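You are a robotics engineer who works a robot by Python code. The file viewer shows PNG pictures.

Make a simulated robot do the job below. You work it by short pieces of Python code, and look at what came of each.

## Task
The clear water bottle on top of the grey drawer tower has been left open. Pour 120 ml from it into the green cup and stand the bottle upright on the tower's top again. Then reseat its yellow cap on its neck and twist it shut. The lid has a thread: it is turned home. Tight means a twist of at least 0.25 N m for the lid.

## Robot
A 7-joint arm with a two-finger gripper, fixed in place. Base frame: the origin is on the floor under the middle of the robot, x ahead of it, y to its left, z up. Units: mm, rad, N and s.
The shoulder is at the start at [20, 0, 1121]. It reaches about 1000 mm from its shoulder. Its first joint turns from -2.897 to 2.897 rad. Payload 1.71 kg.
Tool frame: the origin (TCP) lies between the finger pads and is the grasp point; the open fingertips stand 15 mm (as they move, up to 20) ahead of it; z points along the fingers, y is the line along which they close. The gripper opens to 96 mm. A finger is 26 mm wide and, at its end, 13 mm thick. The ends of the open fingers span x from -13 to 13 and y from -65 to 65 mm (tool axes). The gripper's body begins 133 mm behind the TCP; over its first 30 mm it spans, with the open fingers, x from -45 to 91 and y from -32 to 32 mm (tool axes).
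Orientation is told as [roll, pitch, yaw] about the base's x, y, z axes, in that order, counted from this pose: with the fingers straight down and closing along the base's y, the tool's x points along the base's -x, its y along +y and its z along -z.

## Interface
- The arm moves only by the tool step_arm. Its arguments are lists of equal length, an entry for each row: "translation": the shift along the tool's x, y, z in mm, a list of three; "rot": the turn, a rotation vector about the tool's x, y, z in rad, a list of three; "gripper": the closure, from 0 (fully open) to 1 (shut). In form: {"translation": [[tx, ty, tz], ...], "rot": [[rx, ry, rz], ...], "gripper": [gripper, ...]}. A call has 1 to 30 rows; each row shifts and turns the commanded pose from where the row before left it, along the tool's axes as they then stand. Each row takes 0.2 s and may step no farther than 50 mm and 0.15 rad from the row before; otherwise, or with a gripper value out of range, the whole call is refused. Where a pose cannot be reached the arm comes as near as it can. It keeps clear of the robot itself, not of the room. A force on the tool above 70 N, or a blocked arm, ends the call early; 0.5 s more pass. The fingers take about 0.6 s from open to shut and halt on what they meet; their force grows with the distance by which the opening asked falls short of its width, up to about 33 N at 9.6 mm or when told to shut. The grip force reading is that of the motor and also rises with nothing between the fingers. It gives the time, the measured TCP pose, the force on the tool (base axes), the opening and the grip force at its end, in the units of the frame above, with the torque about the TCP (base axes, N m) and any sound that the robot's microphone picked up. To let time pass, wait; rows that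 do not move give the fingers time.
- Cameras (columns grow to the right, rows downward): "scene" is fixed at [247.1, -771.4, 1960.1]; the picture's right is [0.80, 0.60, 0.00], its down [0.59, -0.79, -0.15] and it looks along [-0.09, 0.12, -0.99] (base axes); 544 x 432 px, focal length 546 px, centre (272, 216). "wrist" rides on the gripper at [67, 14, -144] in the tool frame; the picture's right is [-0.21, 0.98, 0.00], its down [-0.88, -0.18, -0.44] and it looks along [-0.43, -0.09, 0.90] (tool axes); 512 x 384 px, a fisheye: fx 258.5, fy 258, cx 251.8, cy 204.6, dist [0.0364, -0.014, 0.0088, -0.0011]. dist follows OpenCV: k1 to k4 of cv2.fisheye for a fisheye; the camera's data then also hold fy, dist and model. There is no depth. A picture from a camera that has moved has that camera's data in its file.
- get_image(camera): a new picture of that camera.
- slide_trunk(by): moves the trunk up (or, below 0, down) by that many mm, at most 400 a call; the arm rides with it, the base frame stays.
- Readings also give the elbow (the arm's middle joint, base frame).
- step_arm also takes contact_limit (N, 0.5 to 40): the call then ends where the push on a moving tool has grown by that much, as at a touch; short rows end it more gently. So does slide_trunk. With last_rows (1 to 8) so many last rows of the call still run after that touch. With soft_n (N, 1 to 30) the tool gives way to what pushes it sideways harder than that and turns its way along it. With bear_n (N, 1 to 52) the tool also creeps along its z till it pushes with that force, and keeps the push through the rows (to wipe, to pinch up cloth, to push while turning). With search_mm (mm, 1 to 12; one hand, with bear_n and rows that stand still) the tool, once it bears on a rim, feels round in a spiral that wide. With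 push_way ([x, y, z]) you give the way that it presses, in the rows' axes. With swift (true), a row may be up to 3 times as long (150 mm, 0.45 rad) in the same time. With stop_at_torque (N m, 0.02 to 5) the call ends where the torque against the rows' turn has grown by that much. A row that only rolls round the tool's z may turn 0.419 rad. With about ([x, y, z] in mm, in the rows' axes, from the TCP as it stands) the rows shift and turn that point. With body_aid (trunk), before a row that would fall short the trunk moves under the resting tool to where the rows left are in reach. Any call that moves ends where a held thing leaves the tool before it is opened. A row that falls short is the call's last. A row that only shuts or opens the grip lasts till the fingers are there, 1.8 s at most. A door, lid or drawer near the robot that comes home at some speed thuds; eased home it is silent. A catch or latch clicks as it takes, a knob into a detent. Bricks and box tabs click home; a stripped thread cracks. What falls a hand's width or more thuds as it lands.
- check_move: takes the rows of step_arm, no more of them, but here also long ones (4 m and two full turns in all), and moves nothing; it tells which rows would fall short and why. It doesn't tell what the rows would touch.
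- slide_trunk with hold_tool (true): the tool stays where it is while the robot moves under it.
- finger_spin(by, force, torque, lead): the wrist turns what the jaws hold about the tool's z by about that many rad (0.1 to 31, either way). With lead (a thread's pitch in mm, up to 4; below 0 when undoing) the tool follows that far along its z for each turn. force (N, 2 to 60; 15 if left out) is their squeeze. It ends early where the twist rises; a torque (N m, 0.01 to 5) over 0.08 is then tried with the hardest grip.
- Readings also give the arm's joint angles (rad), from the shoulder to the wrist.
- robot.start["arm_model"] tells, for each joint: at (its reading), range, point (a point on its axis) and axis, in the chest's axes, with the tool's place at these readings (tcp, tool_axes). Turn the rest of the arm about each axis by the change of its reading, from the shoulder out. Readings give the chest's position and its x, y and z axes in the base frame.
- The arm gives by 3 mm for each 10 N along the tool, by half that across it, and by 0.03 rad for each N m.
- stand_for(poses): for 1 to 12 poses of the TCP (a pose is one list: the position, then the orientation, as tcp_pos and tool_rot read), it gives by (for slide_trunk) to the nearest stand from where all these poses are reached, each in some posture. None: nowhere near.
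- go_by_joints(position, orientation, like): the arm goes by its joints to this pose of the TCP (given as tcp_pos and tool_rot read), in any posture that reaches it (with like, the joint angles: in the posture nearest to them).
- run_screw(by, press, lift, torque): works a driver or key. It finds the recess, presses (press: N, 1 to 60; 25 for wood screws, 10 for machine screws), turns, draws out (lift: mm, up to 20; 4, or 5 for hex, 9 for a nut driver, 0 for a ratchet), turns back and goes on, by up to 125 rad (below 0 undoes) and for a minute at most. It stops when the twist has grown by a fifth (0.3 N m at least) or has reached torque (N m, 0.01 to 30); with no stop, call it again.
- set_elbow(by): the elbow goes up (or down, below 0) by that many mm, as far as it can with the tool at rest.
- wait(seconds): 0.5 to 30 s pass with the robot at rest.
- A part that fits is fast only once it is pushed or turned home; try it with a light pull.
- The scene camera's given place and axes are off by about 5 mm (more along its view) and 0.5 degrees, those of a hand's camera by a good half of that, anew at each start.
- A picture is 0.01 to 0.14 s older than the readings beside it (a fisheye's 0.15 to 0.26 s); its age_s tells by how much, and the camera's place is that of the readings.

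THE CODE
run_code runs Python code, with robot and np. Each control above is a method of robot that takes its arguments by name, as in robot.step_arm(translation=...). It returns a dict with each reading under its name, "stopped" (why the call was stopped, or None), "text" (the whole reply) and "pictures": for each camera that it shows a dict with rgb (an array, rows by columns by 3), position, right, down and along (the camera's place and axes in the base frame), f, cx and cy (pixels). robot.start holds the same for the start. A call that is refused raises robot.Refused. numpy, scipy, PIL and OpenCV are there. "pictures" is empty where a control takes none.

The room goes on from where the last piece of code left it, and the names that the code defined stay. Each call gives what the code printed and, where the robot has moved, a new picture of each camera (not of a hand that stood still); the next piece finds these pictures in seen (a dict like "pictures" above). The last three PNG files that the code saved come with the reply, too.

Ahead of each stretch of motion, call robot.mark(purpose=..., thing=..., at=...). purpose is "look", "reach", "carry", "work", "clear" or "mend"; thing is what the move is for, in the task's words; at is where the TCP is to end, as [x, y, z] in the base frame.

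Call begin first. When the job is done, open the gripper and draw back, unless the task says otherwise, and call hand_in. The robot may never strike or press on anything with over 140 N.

Request:
begin()

```text
The code runs in /workdir/runs/start0.
t: 0.0
tcp_pos: [-69.3, -573.6, 1235.1]
tool_rot: [-0.001, -0.002, 0.003]
wrist_force: [-0.3, -1.1, 0.0]
torque: [0.02, 0.02, 0.0]
finger_gap: 96.1
grip_force: 0.0
joint angles: [1.707, 0.541, 0.044, 1.002, -0.037, 1.595, -1.672]
elbow: [-10.5, -239.9, 1446.2]
trunk travel left (down, up): [-200.0, 186.0]
chest position: [-18.6, 0.6, 1120.7]
chest axes: [[0.9999, 0.0004, 0.0164], [-0.0004, 1.0, 0.0], [-0.0164, 0.0, 0.9999]]
at 0 s; pictures: scene, wrist
```

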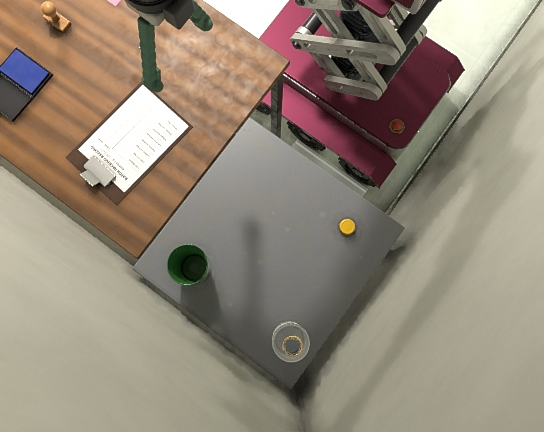

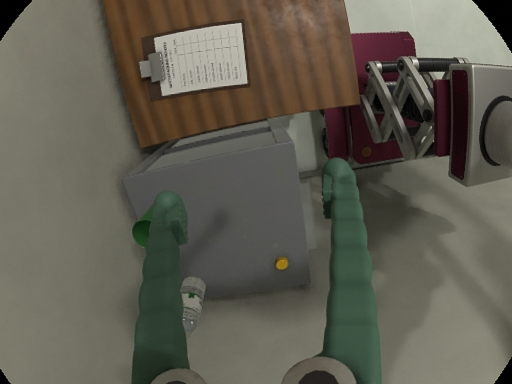

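```python
import cv2, json
from PIL import Image
s=robot.start
for k,v in s.items():
    if k=='pictures':
        for c,p in v.items():
            print(c,{a:(b if a!='rgb' else b.shape) for a,b in p.items()})
    else: print(k,v)
def save(img,name,box=None,sc=3):
    im=Image.fromarray(img)
    if box: im=im.crop(box)
    im=im.resize((int(im.width*sc),int(im.height*sc)),Image.BICUBIC)
    im.save(name)
P0=s['pictures']
save(P0['scene']['rgb'],'a.png',(120,100,420,410),4)
save(P0['wrist']['rgb'],'b.png',(100,100,340,360),4)
```

```text
stopped None
text t: 0.0
tcp_pos: [-69.3, -573.6, 1235.1]
tool_rot: [-0.001, -0.002, 0.003]
wrist_force: [-0.3, -1.1, 0.0]
torque: [0.02, 0.02, 0.0]
finger_gap: 96.1
grip_force: 0.0
joint angles: [1.707, 0.541, 0.044, 1.002, -0.037, 1.595, -1.672]
elbow: [-10.5, -239.9, 1446.2]
trunk travel left (down, up): [-200.0, 186.0]
chest position: [-18.6, 0.6, 1120.7]
chest axes: [[0.9999, 0.0004, 0.0164], [-0.0004, 1.0, 0.0], [-0.0164, 0.0, 0.9999]]
t 0.0
tcp_pos [-69.3, -573.6, 1235.1]
tool_rot [-0.001, -0.002, 0.003]
wrist_force [-0.3, -1.1, 0.0]
torque [0.02, 0.02, 0.0]
finger_gap 96.1
grip_force 0.0
joint angles [1.707, 0.541, 0.044, 1.002, -0.037, 1.595, -1.672]
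elbow [-10.5, -239.9, 1446.2]
trunk travel left (down, up) [-200.0, 186.0]
chest position [-18.6, 0.6, 1120.7]
chest axes [[0.9999, 0.0004, 0.0164], [-0.0004, 1.0, 0.0], [-0.0164, 0.0, 0.9999]]
scene {'position': array([ 247.1, -771.4, 1960.1]), 'right': array([0.8001, 0.5998, 0.    ]), 'down': array([ 0.5928, -0.7907, -0.153 ]), 'along': array([-0.0917,  0.1224, -0.9882]), 'f': 546.4, 'cx': 272.0, 'cy': 216.0, 'age_s': 0.077, 'rgb': (432, 544, 3)}
wrist {'position': array([-137.3, -559.9, 1379.9]), 'right': array([ 0.2048,  0.9788, -0.0012]), 'down': array([ 0.8763, -0.1829,  0.4458]), 'along': array([ 0.4361, -0.0923, -0.8952]), 'f': 258.5, 'cx': 251.8, 'cy': 204.6, 'fy': 258.0, 'dist': array([ 0.0364, -0.014 ,  0.0088, -0.0011]), 'model': 'fisheye', 'age_s': 0.157, 'rgb': (384, 512, 3)}
arm_model {'at': [1.70728, 0.54123, 0.04311, 1.00252, -0.03718, 1.59488, -1.67255], 'range': [[-2.86234, 2.86234], [-1.46608, 2.05949], [-2.56563, 2.56563], [0.03491, 2.56563], [-2.86234, 2.86234], [-2.00713, 2.00713], [-3.00197, 3.00197]], 'point': [[35.6, 0.0, -169.5], [38.4, 0.0, -0.2], [31.6, -61.6, 103.5], [12.7, -238.3, 325.5], [1.8, -344.6, 367.1], [-21.0, -572.8, 373.8], [-23.2, -572.9, 303.8]], 'axis': [[-0.0164, 0.0, -0.9999], [0.9906, -0.1361, -0.0163], [-0.0561, -0.5104, 0.8581], [0.995, -0.0994, 0.0059], [-0.0996, -0.9946, 0.0291], [0.9944, -0.1005, -0.0313], [-0.0316, -0.0019, -0.9995]], 'slides': [False, False, False, False, False, False, False], 'tcp': [-29.2, -573.3, 116.9], 'tool_axes': [[-0.9995, -0.0011, 0.0316], [-0.0012, 1.0, -0.0018], [-0.0316, -0.0019, -0.9995]]}
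at 0 s; pictures: a.png, b.png
```

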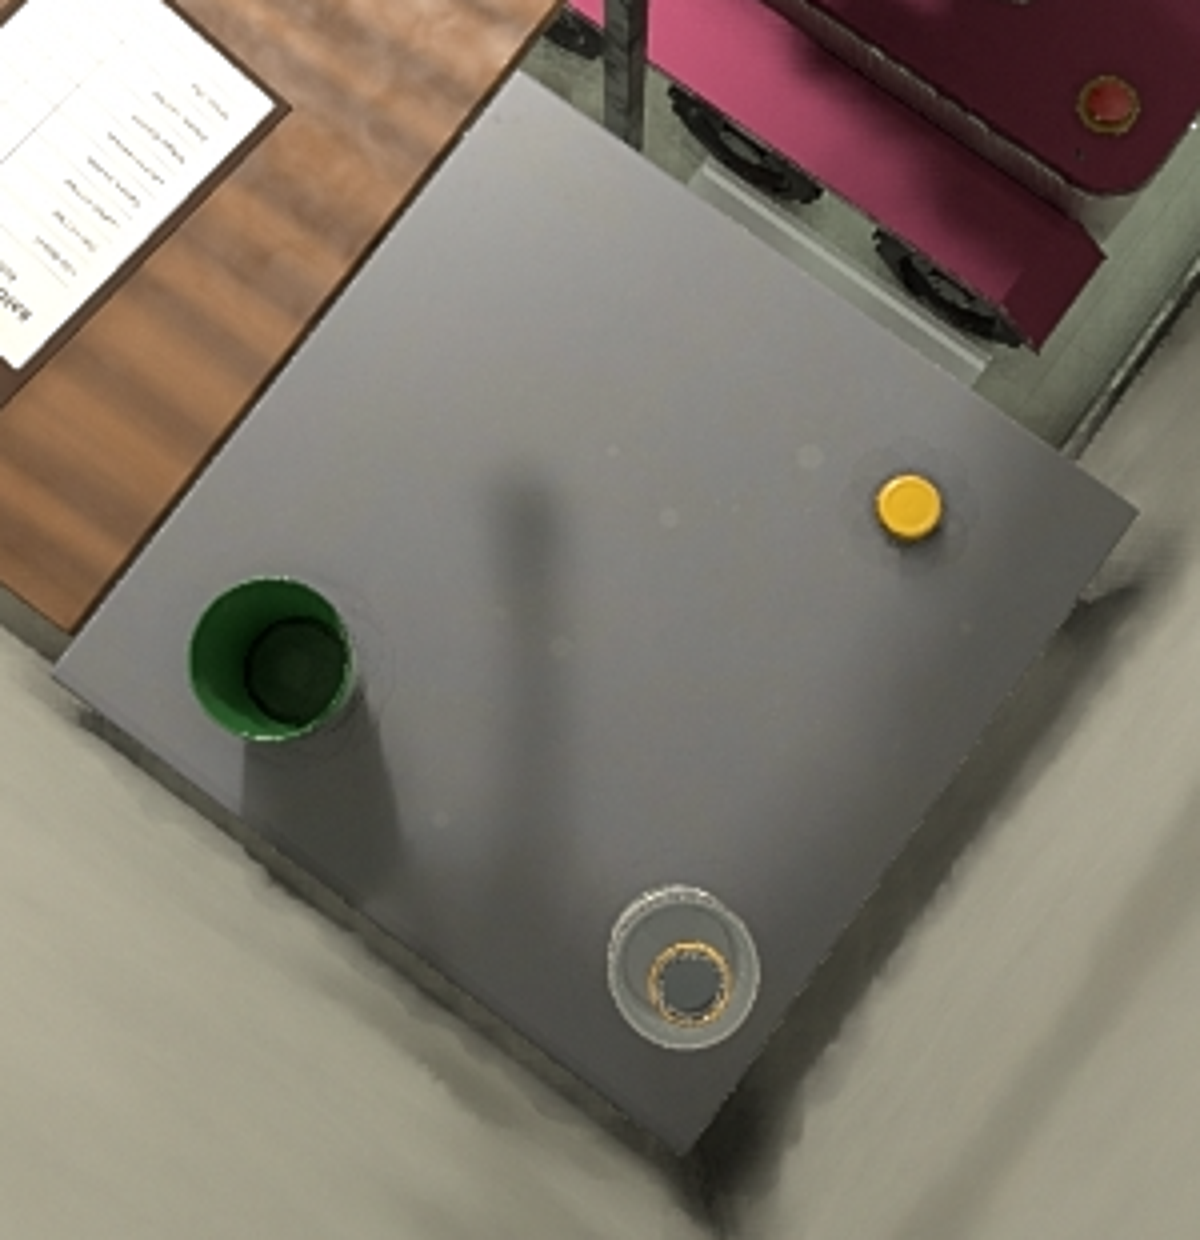

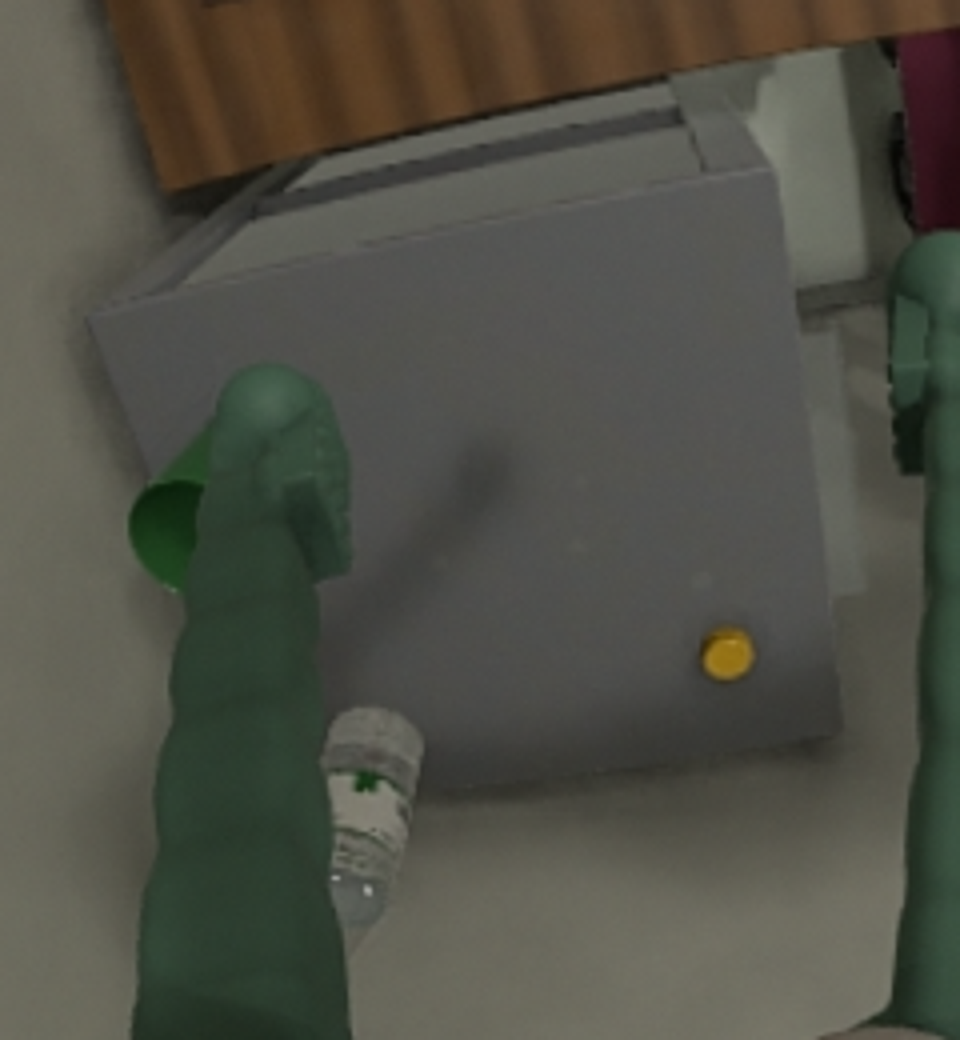

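```python
from scipy.spatial.transform import Rotation as Rot
from scipy.optimize import least_squares
np.set_printoptions(precision=3,suppress=True,linewidth=160)
def camR(c): return np.stack([c['right'],c['down'],c['along']],1)
def ray(c,u,v):
    if c.get('model')=='fisheye':
        K=np.array([[c['f'],0,c['cx']],[0,c['fy'],c['cy']],[0,0,1.]])
        xd=(u-c['cx'])/c['f']; yd=(v-c['cy'])/c['fy']; rd=np.hypot(xd,yd)
        k=c['dist']; th=rd
        for i in range(30):
            th=rd/(1+k[0]*th**2+k[1]*th**4+k[2]*th**6+k[3]*th**8)
        d=np.array([np.sin(th)*xd/max(rd,1e-9),np.sin(th)*yd/max(rd,1e-9),np.cos(th)])
    else:
        d=np.array([(u-c['cx'])/c['f'],(v-c['cy'])/c['f'],1.])
    d=camR(c)@d
    return np.array(c['position']),d/np.linalg.norm(d)
def proj(c,P):
    P=np.atleast_2d(np.asarray(P,float))
    q=(P-c['position'])@camR(c)
    if c.get('model')=='fisheye':
        r=np.hypot(q[:,0],q[:,1]); th=np.arctan2(r,q[:,2]); k=c['dist']
        td=th*(1+k[0]*th**2+k[1]*th**4+k[2]*th**6+k[3]*th**8)
        o=np.stack([c['cx']+c['f']*td*q[:,0]/r,c['cy']+c['fy']*td*q[:,1]/r],1)
    else:
        o=np.stack([c['cx']+c['f']*q[:,0]/q[:,2],c['cy']+c['f']*q[:,1]/q[:,2]],1)
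    return o
def tri(rs):
    A=np.zeros((3,3));b=np.zeros(3)
    for o,d in rs:
        M=np.eye(3)-np.outer(d,d);A+=M;b+=M@o
    p=np.linalg.solve(A,b)
    return p,[round(float(np.linalg.norm(np.cross(p-o,d))),1) for o,d in rs]
def onz(c,u,v,z):
    o,d=ray(c,u,v); return o+d*(z-o[2])/d[2]
S=P0['scene'];W=P0['wrist']
def sa(x,y): return (120+x/4-.5,100+y/4-.5)
def wb(x,y): return (100+x/4-.5,100+y/4-.5)
for n,a,b in [('cap',(909,507),(728,657)),('cornerA',(52,672),(88,320)),('cornerB',(1140,513),(843,730)),('spot',(809,457),(702,580)),('spot2',(669,518),(578,547)),('cup',(271,659),(180,535))]:
    print(n,*tri([ray(S,*sa(*a)),ray(W,*wb(*b))]))
for n,a,b in [('desk corner',(135,258),(142.5,147)),('desk corner2',(290,62),(360,104))]:
    print(n,*tri([ray(S,*a),ray(W,*b)]))
```

```text
cap [ 277.494 -569.49   888.077] [3.3, 3.3]
cornerA [ -13.074 -885.661  875.624] [0.6, 0.6]
cornerB [ 372.317 -501.096  874.215] [4.3, 4.3]
spot [ 222.984 -576.757  878.549] [2.9, 2.9]
spot2 [ 184.93  -643.497  878.586] [2.9, 2.9]
cup [  82.131 -815.959  975.28 ] [6.4, 6.4]
desk corner [ -53.321 -878.594  735.934] [2.2, 2.2]
desk corner2 [ -49.864 -305.099  752.518] [0.1, 0.1]
at 0 s; pictures: none, as the robot has not moved
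```

```python
Z=876
for n,a in [('A',(52,672)),('B',(1140,513)),('C',(686,1157)),('D',(521,72))]:
    print(n,onz(S,*sa(*a),Z))
print('cupbase',onz(S,*sa(297,671),Z+4), onz(S,*sa(244,671),Z+4),onz(S,*sa(350,671),Z+4))
for z in (950,970,990):
    print('cuprim',z,onz(S,*sa(271,659),z),np.linalg.norm(onz(S,*sa(190,659),z)-onz(S,*sa(353,659),z)))
for z in (876,950,1000,1030,1060,1090):
    print('bottle',z,onz(S,*sa(684,967),z),np.linalg.norm(onz(S,*sa(608,967),z)-onz(S,*sa(761,967),z)),'neck',onz(S,*sa(690,984),z),np.linalg.norm(onz(S,*sa(648,984),z)-onz(S,*sa(733,984),z)))
print('cap',onz(S,*sa(909,507),890),np.linalg.norm(onz(S,*sa(876,507),890)-onz(S,*sa(943,507),890)))
print('wrist bottle base near edge',onz(W,*wb(380,708),Z))
save(S['rgb'],'a.png',(260,310,320,370),16)
save(W['rgb'],'b.png',(160,260,230,350),12)
save(S['rgb'],'c.png',None,2)
```

```text
A [ -12.51  -885.214  876.   ]
B [ 372.917 -497.124  876.   ]
C [ 376.306 -883.025  876.   ]
D [ -13.758 -499.968  876.   ]
cupbase [  84.764 -811.975  880.   ] [  63.861 -827.645  880.   ] [ 105.667 -796.305  880.   ]
cuprim 950 [  82.278 -812.194  950.   ] 75.20065378118791
cuprim 970 [  85.541 -811.387  970.   ] 73.7116793473459
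cuprim 990 [  88.805 -810.579  990.   ] 72.22270491350392
bottle 876 [ 322.613 -812.233  876.   ] 74.16204750765513 neck [ 329.729 -816.952  876.   ] 41.153276361169254
bottle 950 [ 317.458 -809.446  950.   ] 69.09979170508484 neck [ 324.089 -813.842  950.   ] 38.344178998632025
bottle 1000 [ 313.976 -807.563 1000.   ] 65.67934859524004 neck [ 320.278 -811.742 1000.   ] 36.446140240161085
bottle 1030 [ 311.886 -806.433 1030.   ] 63.62708272933314 neck [ 317.991 -810.481 1030.   ] 35.30731698507845
bottle 1060 [ 309.796 -805.303 1060.   ] 61.57481686342629 neck [ 315.705 -809.22  1060.   ] 34.16849372999575
bottle 1090 [ 307.707 -804.173 1090.   ] 59.52255099751939 neck [ 313.418 -807.96  1090.   ] 33.029670474913175
cap [ 278.281 -566.657  890.   ] 33.09837920107394
wrist bottle base near edge [ 285.669 -803.923  876.   ]
at 0 s; pictures: a.png, b.png, c.png
```

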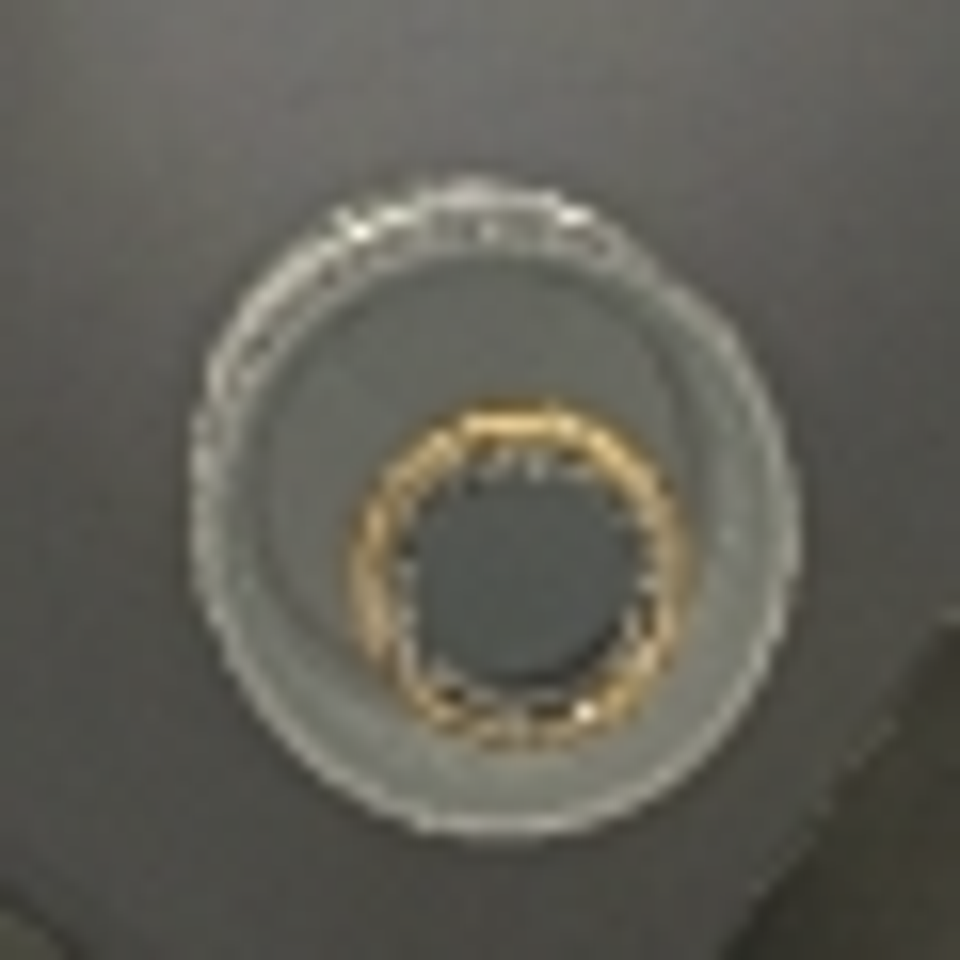

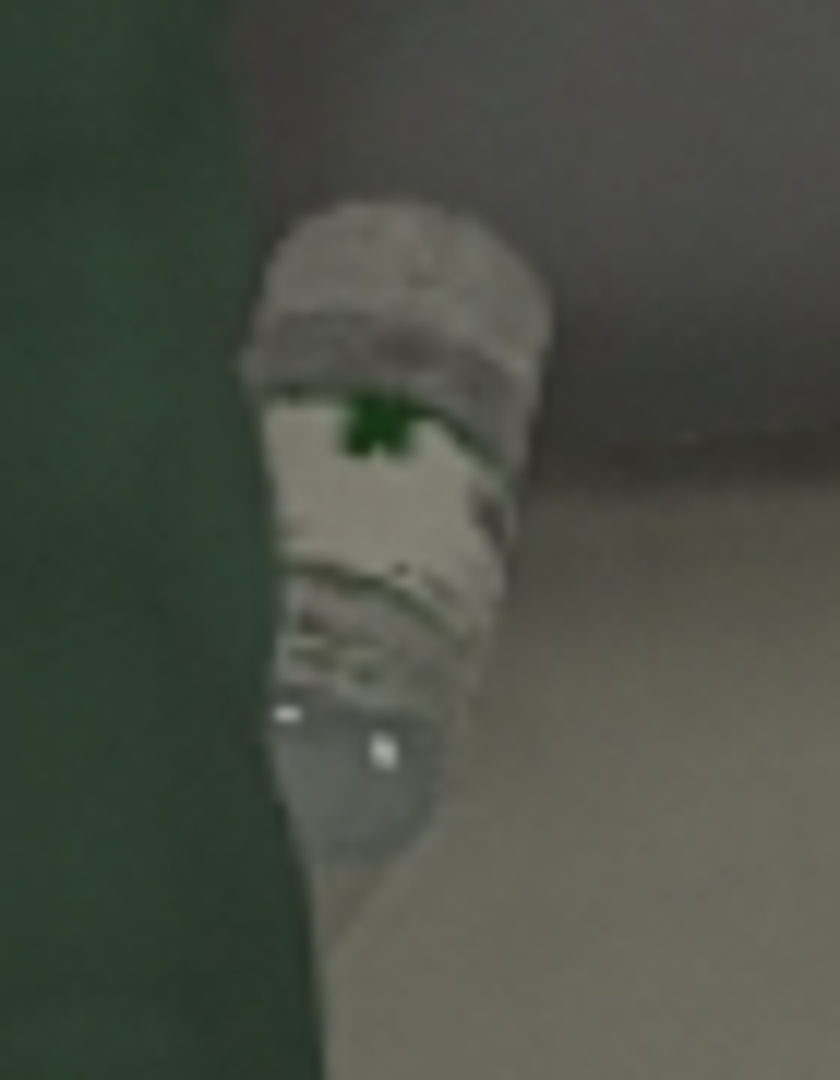

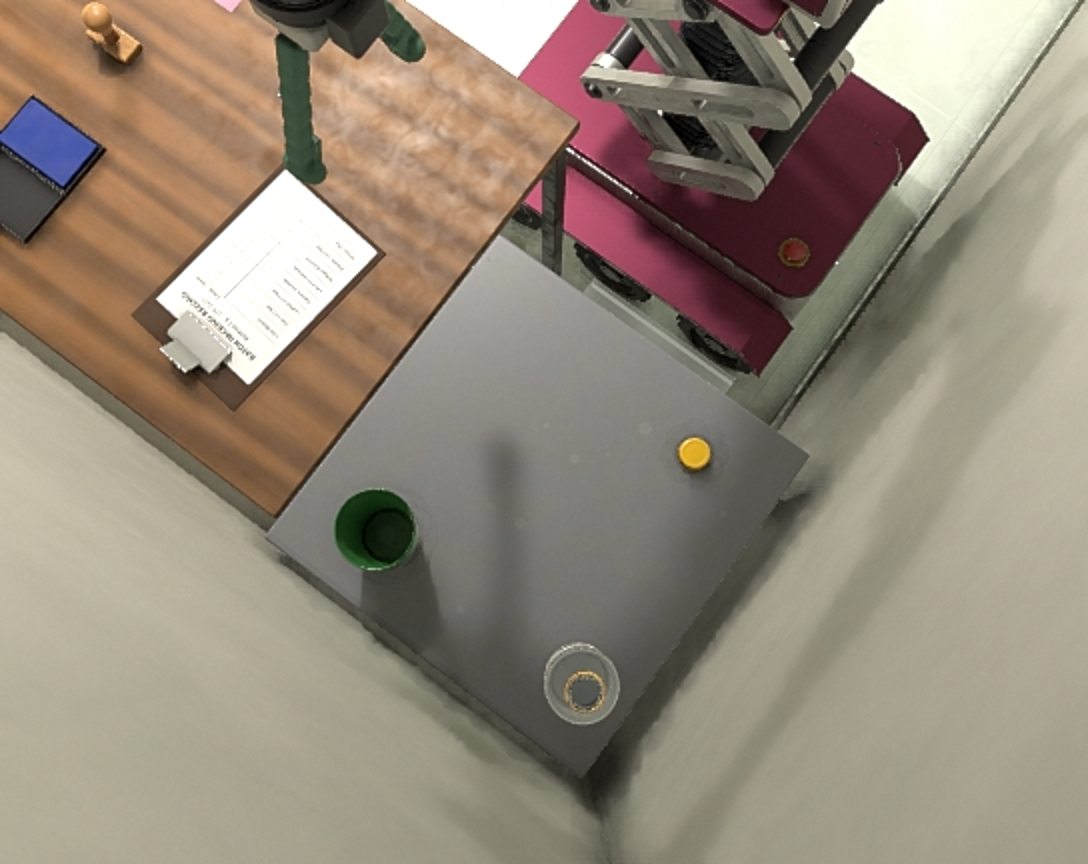

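```python
for p in [(775,425),(900,268),(1085,35),(790,425),(1088,50)]:
    print(p,onz(S,p[0]/2,p[1]/2,0),onz(S,p[0]/2,p[1]/2,80))
# wall corner line
for p in [(604,820),(606,860)]:
    o,d=ray(S,p[0]/2,p[1]/2)
    print([ (o+d*(z-o[2])/d[2]).round(0) for z in (800,900,1000,1100,1200)])
for i in range(4):
    r=robot.wait(seconds=2)
    print(r['t'],r['wrist_force'],r['torque'])
print(r['text'])
save(S['rgb'],'a.png',(370,0,544,260),5)
save(W['rgb'],'b.png',None,2.5)
```

```text
(775, 425) [ 393.292 -266.588    0.   ] [ 387.325 -287.191   80.   ]
(900, 268) [409.523 114.912   0.   ] [402.894  78.738  80.   ]
(1085, 35) [434.237 713.648   0.   ] [426.599 653.037  80.   ]
(790, 425) [ 415.097 -250.241    0.   ] [ 408.241 -271.512   80.   ]
(1088, 50) [455.485 691.005   0.   ] [446.98  631.318  80.   ]
[array([ 428., -911.,  800.]), array([ 413., -899.,  900.]), array([ 397., -887., 1000.]), array([ 381., -875., 1100.]), array([ 366., -863., 1200.])]
[array([ 453., -941.,  800.]), array([ 435., -926.,  900.]), array([ 417., -912., 1000.]), array([ 400., -897., 1100.]), array([ 382., -883., 1200.])]
2.0 [0.2, 0.3, 0.0] [-0.03, 0.0, 0.01]
4.0 [-0.1, -0.5, 0.4] [0.04, 0.0, 0.01]
6.0 [0.0, -0.8, -1.1] [0.01, 0.02, -0.01]
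8.0 [-1.0, 0.4, 0.2] [0.0, 0.03, -0.02]
t: 8.0
tcp_pos: [-69.9, -572.9, 1236.2]
tool_rot: [-0.001, -0.002, 0.003]
wrist_force: [-1.0, 0.4, 0.2]
mean force: [0.02, 0.19, 0.02]
torque: [0.0, 0.03, -0.02]
finger_gap: 96.1
grip_force: 0.0
joint angles: [1.709, 0.539, 0.044, 1.005, -0.037, 1.593, -1.674]
elbow: [-13.9, -236.2, 1446.0]
trunk travel left (down, up): [-200.0, 186.0]
chest position: [-18.5, 0.6, 1120.7]
chest axes: [[0.9999, -0.0001, 0.0164], [0.0001, 1.0, 0.0], [-0.0164, 0.0, 0.9999]]
at 8 s; pictures: scene, wrist, a.png, b.png
```

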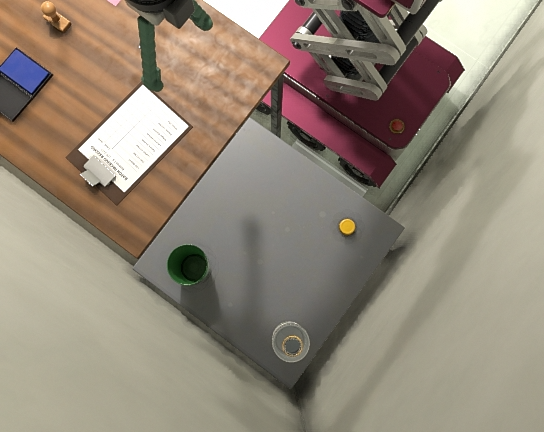

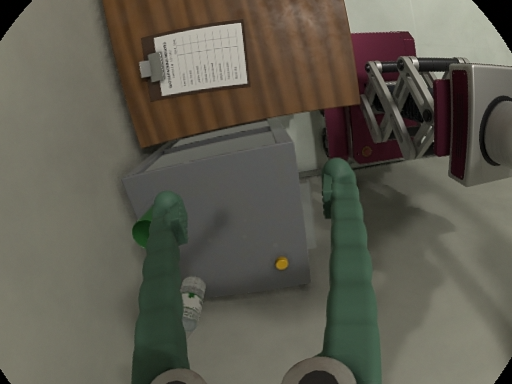

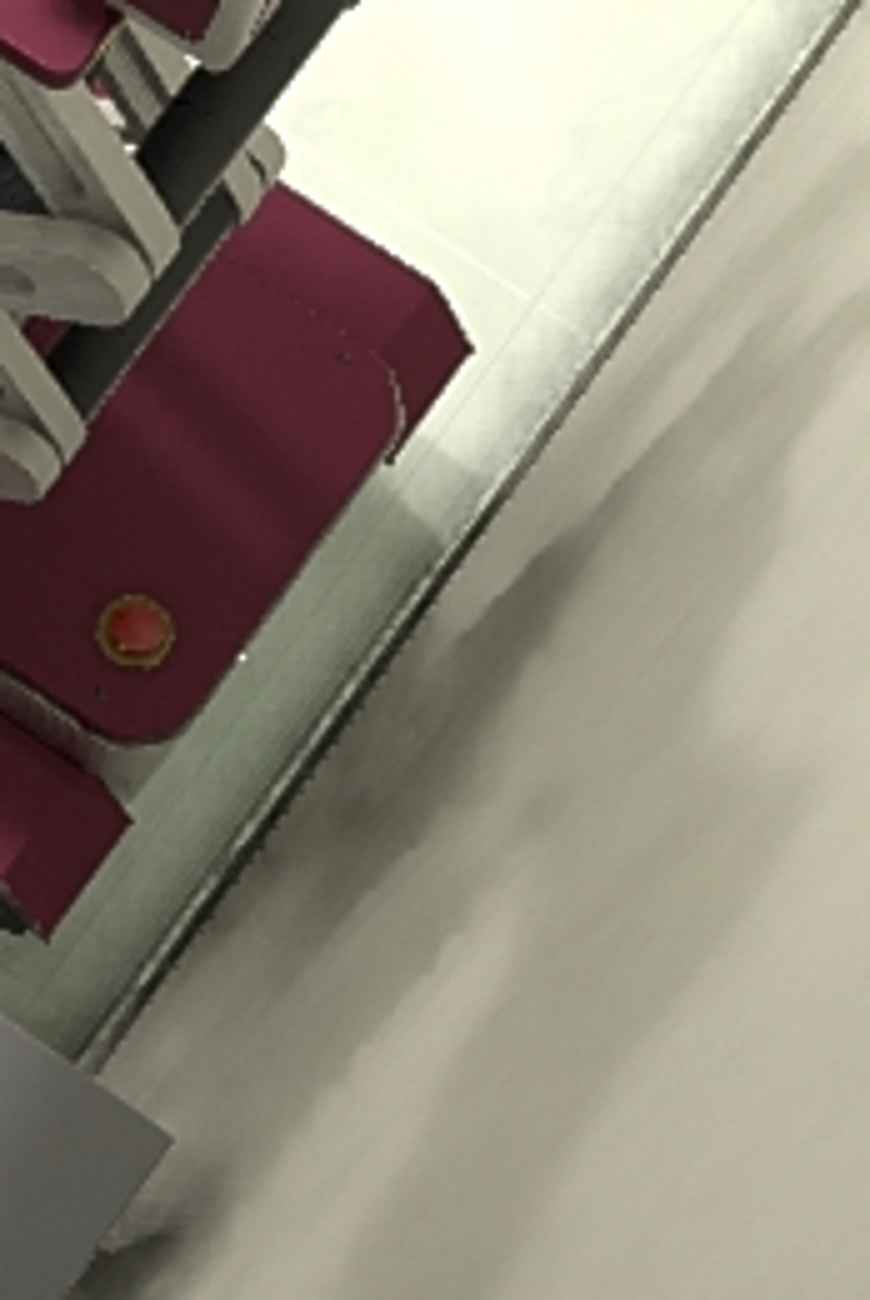

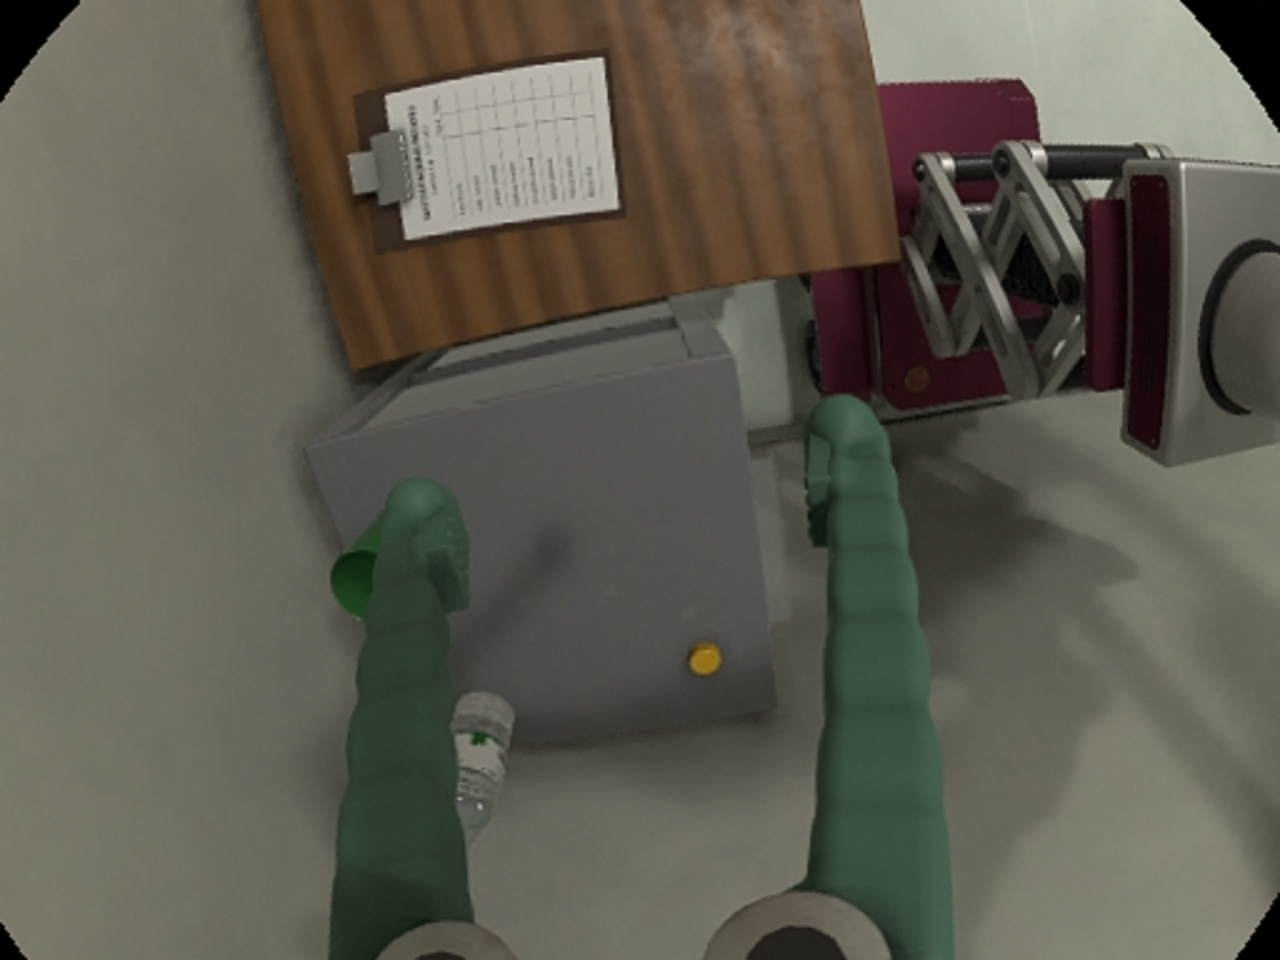

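```python
for T in (5,5,10,10):
    r=robot.wait(seconds=T)
    print(T,r['mean force'],r['torque'],r['tcp_pos'])
R0=np.array([[-1,0,0],[0,1,0],[0,0,-1.]])
def rpy2R(rpy): return Rot.from_euler('xyz',rpy).as_matrix()@R0
def R2rpy(R): return Rot.from_matrix(R@R0.T).as_euler('xyz')
print(rpy2R(r['tool_rot']))
def side(az,pitch=0.,roll=0.):
    # az: heading of the fingers measured from -y toward +x ; pitch: fingers down; roll about tool z
    z=np.array([np.sin(az)*np.cos(pitch),-np.cos(az)*np.cos(pitch),-np.sin(pitch)])
    x=np.array([0,0,1.])-z*z[2]; x/=np.linalg.norm(x)
    R=np.stack([x,np.cross(z,x),z],1)
    return R@Rot.from_rotvec([0,0,roll]).as_matrix()
print(side(0.3))
AM=robot.start['arm_model']
def fk(q,rd=None):
    rd=rd or robot.start
    T=np.eye(4);pts=[]
    for i in range(7):
        a=np.array(AM['axis'][i]);p=np.array(AM['point'][i])
        pts.append(T[:3,:3]@p+T[:3,3])
        Rr=Rot.from_rotvec(a/np.linalg.norm(a)*(q[i]-AM['at'][i])).as_matrix()
        M=np.eye(4);M[:3,:3]=Rr;M[:3,3]=p-Rr@p
        T=T@M
    C=np.array(rd['chest axes']).T;c=np.array(rd['chest position'])
    return C@(T[:3,:3]@np.array(AM['tcp'])+T[:3,3])+c, C@T[:3,:3]@np.array(AM['tool_axes']).T, np.array([C@p+c for p in pts])
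print(fk(r['joint angles']))
```

```text
5 [-0.04, -0.03, 0.14] [0.01, -0.02, 0.01] [-69.9, -572.9, 1236.1]
5 [-0.06, 0.03, 0.0] [0.0, 0.02, 0.01] [-69.8, -572.9, 1236.1]
10 [0.04, 0.01, -0.01] [0.0, -0.01, 0.02] [-69.8, -572.9, 1236.2]
10 [0.05, 0.02, -0.09] [0.01, -0.01, 0.02] [-69.8, -572.9, 1236.2]
[[-1.    -0.003  0.002]
 [-0.003  1.    -0.001]
 [-0.002 -0.001 -1.   ]]
[[ 0.    -0.955  0.296]
 [ 0.    -0.296 -0.955]
 [ 1.     0.     0.   ]]
(array([ -49.983, -572.353, 1237.566]), array([[-1.   , -0.002, -0.015],
       [-0.002,  1.   , -0.004],
       [ 0.015, -0.003, -1.   ]]), array([[  19.776,    0.614,  951.801],
       [  19.799,    0.615, 1121.13 ],
       [  11.25 ,  -60.744, 1224.846],
       [ -11.42 , -236.926, 1446.912],
       [ -23.071, -343.228, 1488.303],
       [ -46.095, -571.417, 1494.575],
       [ -47.12 , -571.636, 1424.546]]))
at 38 s; pictures: scene, wrist
```

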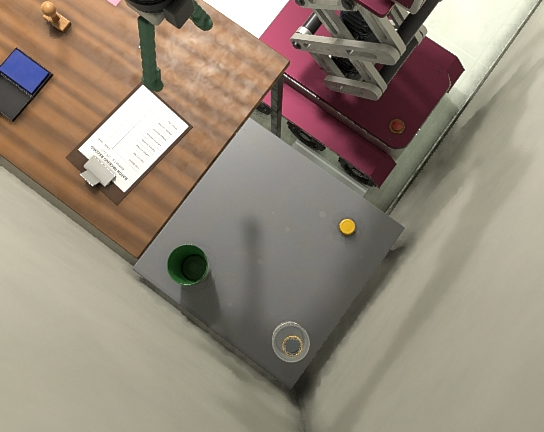

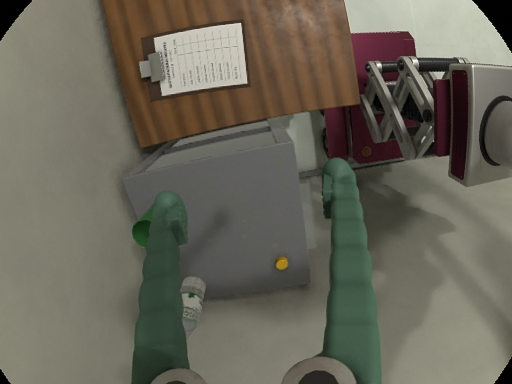

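```python
p=np.array(r['tcp_pos']);R=rpy2R(r['tool_rot'])
im=cv2.resize(S['rgb'],None,fx=6,fy=6,interpolation=cv2.INTER_CUBIC)
for s_ in (-1,1):
    for zz in (15,0,-50,-100):
        uv=proj(S,p+R@np.array([0,s_*56,zz]))[0]
        cv2.circle(im,(int((uv[0]+.5)*6),int((uv[1]+.5)*6)),3,(255,0,0),-1)
Image.fromarray(im[:700,600:1500]).save('a.png')
def rows_between(p0,Ra,p1,Rb,n,g0,g1=None):
    g1=g0 if g1 is None else g1
    rv=Rot.from_matrix(Ra.T@Rb).as_rotvec()
    poses=[(p0+(p1-p0)*k/n,Ra@Rot.from_rotvec(rv*k/n).as_matrix(),g0+(g1-g0)*k/n) for k in range(1,n+1)]
    return poses
def torows(p0,Ra,poses):
    T=[];Q=[];G=[]
    for p1,Rb,g in poses:
        T.append((Ra.T@(p1-p0)).tolist());Q.append(Rot.from_matrix(Ra.T@Rb).as_rotvec().tolist());G.append(float(np.clip(g,0,1)))
        p0,Ra=p1,Rb
    return dict(translation=T,rot=Q,gripper=G)
B0=np.array([315,-809,876.])
az=0.35
Rg=side(az)
pg=B0+[0,0,100]
pre=pg-Rg[:,2]*130
poses=rows_between(p,R,pre,Rg,16,0)+rows_between(pre,Rg,pg,Rg,2,0)
poses+=rows_between(pg,Rg,np.array([190,-790,1030.]),side(0.2),3,0)
poses+=rows_between(np.array([190,-790,1030.]),side(0.2),np.array([190,-790,1020.]),side(0.2,0,1.7),4,0)
print(side(0.2,0,1.7))
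print(robot.check_move(**torows(p,R,poses))['text'])
```

```text
[[-0.972  0.126  0.199]
 [-0.197  0.026 -0.98 ]
 [-0.129 -0.992  0.   ]]
every row is in reach
at 38 s; pictures: scene, wrist, a.png
```

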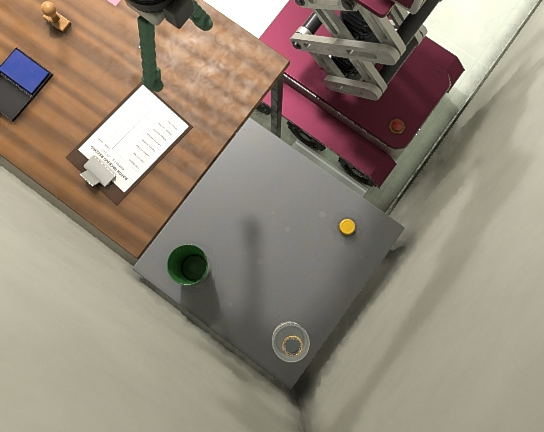

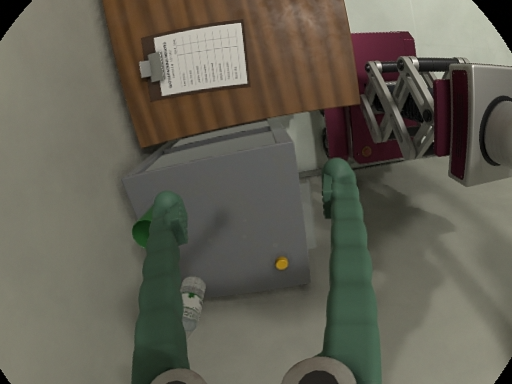

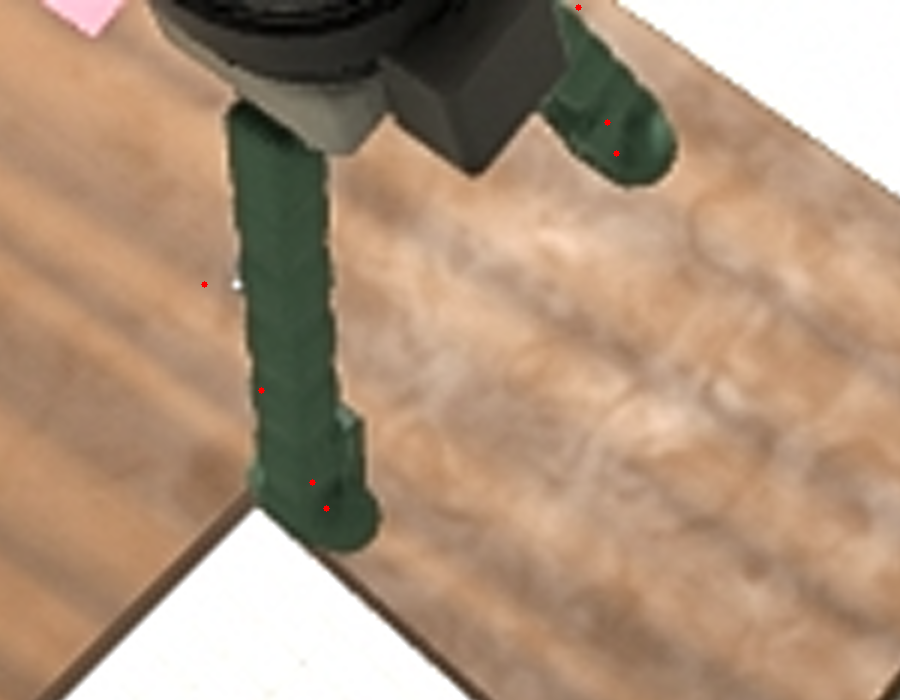

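```python
LOG=[]
def pose(r): return np.array(r['tcp_pos'],float),rpy2R(r['tool_rot'])
CMD=list(pose(r))   # commanded pose as I track it
def ease(u): return u*u*(3-2*u)
def path(p0,Ra,p1,Rb,g0,g1=None,ctrl=None,vmax=35,wmax=0.12,n=None):
    g1=g0 if g1 is None else g1
    rv=Rot.from_matrix(Ra.T@Rb).as_rotvec()
    pts=[p0]+[np.array(c,float) for c in (ctrl or [])]+[p1]
    def bez(u):
        q=[np.array(a,float) for a in pts]
        while len(q)>1: q=[q[i]*(1-u)+q[i+1]*u for i in range(len(q)-1)]
        return q[0]
    for m in ([n] if n else range(2,200)):
        us=[ease(k/m) for k in range(m+1)]
        ps=[bez(u) for u in us]
        if n or (max(np.linalg.norm(ps[i+1]-ps[i]) for i in range(m))<=vmax and max(np.diff(us))*np.linalg.norm(rv)<=wmax): break
    return [(ps[k],Ra@Rot.from_rotvec(rv*us[k]).as_matrix(),g0+(g1-g0)*us[k]) for k in range(1,m+1)]
def brief(r):
    print({k:r.get(k) for k in ('t','stopped','tcp_pos','tool_rot','wrist_force','mean force','torque','finger_gap','grip_force','joint angles','elbow') if r.get(k) is not None})
def run(poses,**kw):
    global r
    for i in range(0,len(poses),30):
        ch=poses[i:i+30]
        r=robot.step_arm(**torows(CMD[0],CMD[1],ch),**kw)
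        LOG.append({k:v for k,v in r.items() if k!='pictures'})
        if r['stopped']:
            CMD[:]=pose(r); print(r['text']); return r
        CMD[:]=[ch[-1][0],ch[-1][1]]
    brief(r)
    p,R=pose(r); print('err',(p-CMD[0]).round(1),Rot.from_matrix(CMD[1].T@R).as_rotvec())
    return r
Rg=side(0.35)
pre=np.array([315,-809,985.])-Rg[:,2]*140
ps=path(CMD[0],CMD[1],pre,Rg,0,ctrl=[[150,-600,1130]],vmax=40,wmax=0.13)
print(len(ps),pre)
robot.mark(purpose='reach',thing='clear water bottle',at=[315,-809,980])
run(ps)
```

```text
27 [ 266.994 -677.488  985.   ]
t: 42.9
tcp_pos: [175.3, -629.6, 1083.9]
tool_rot: [-0.686, 0.931, 0.689]
wrist_force: [-0.1, -0.7, 0.1]
torque: [0.02, 0.03, 0.04]
finger_gap: 96.1
grip_force: 0.1
joint angles: [0.34, 0.848, -1.216, 2.1, -0.428, -0.428, -1.492]
elbow: [301.4, -137.0, 1377.6]
joints allow a turn about the tool's z of: [6.283, -2.967]
the forearm leant on something, up to 110 N
trunk travel left (down, up): [-199.0, 186.0]
chest position: [17.5, -0.2, 1120.7]
chest axes: [[0.9999, -0.0002, -0.0158], [0.0002, 1.0, 0.0], [0.0158, 0.0, 0.9999]]
stops so far: 1
stopped in row 18: the arm was blocked (forearm on something outside); the commanded pose is now the measured one
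at 43 s; pictures: scene, wrist
```

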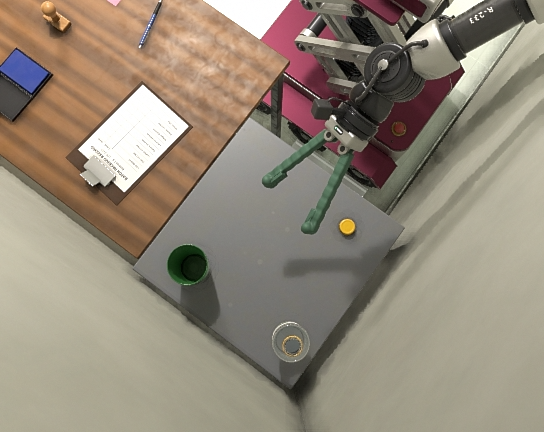

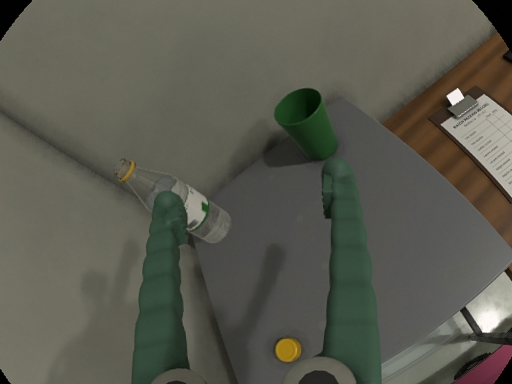

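```python
r1=r
P1={k:v for k,v in seen.items()}
q=np.array(r['joint angles'])
pp,RR,pts=fk(q,r)
print(pp,r['tcp_pos'],Rot.from_matrix(RR.T@rpy2R(r['tool_rot'])).as_rotvec()); print(pts, r['elbow'])
print(RR.T@(np.array(r['tcp_pos'])-pp))
pp,RR,pts=fk(robot.start['joint angles'],robot.start)
print(RR.T@(np.array(robot.start['tcp_pos'])-pp),Rot.from_matrix(RR.T@rpy2R(robot.start['tool_rot'])).as_rotvec())
c=robot.check_move(translation=[[0,0,-10]],rot=[[0,0,0]],gripper=[0])
print({k:v for k,v in c.items() if k!='pictures'})
print([m for m in dir(robot) if not m.startswith('_')])
save(seen['scene']['rgb'],'a.png',(240,0,544,260),4)
save(seen['wrist']['rgb'],'b.png',(100,140,250,260),8)
save(seen['wrist']['rgb'],'c.png',(260,70,360,170),10)
```

```text
[ 191.278 -629.217 1080.975] [175.3, -629.6, 1083.9] [ 0.005 -0.003  0.013]
[[  50.418   -0.207  950.654]
 [  55.875   -0.185 1119.894]
 [ 143.761  -30.441 1197.067]
 [ 344.866 -137.949 1366.968]
 [ 317.526 -240.851 1324.389]
 [ 212.509 -402.111 1199.457]
 [ 206.704 -463.97  1167.136]] [301.4, -137.0, 1377.6]
[ 9.685 13.044  0.307]
[20.364 -0.721  2.622] [-0.002 -0.017 -0.001]
{'stopped': None, 'text': 'every row is in reach', 'every row is in reach': ''}
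['Refused', 'start']
at 43 s; pictures: scene, wrist, a.png, b.png, c.png
```

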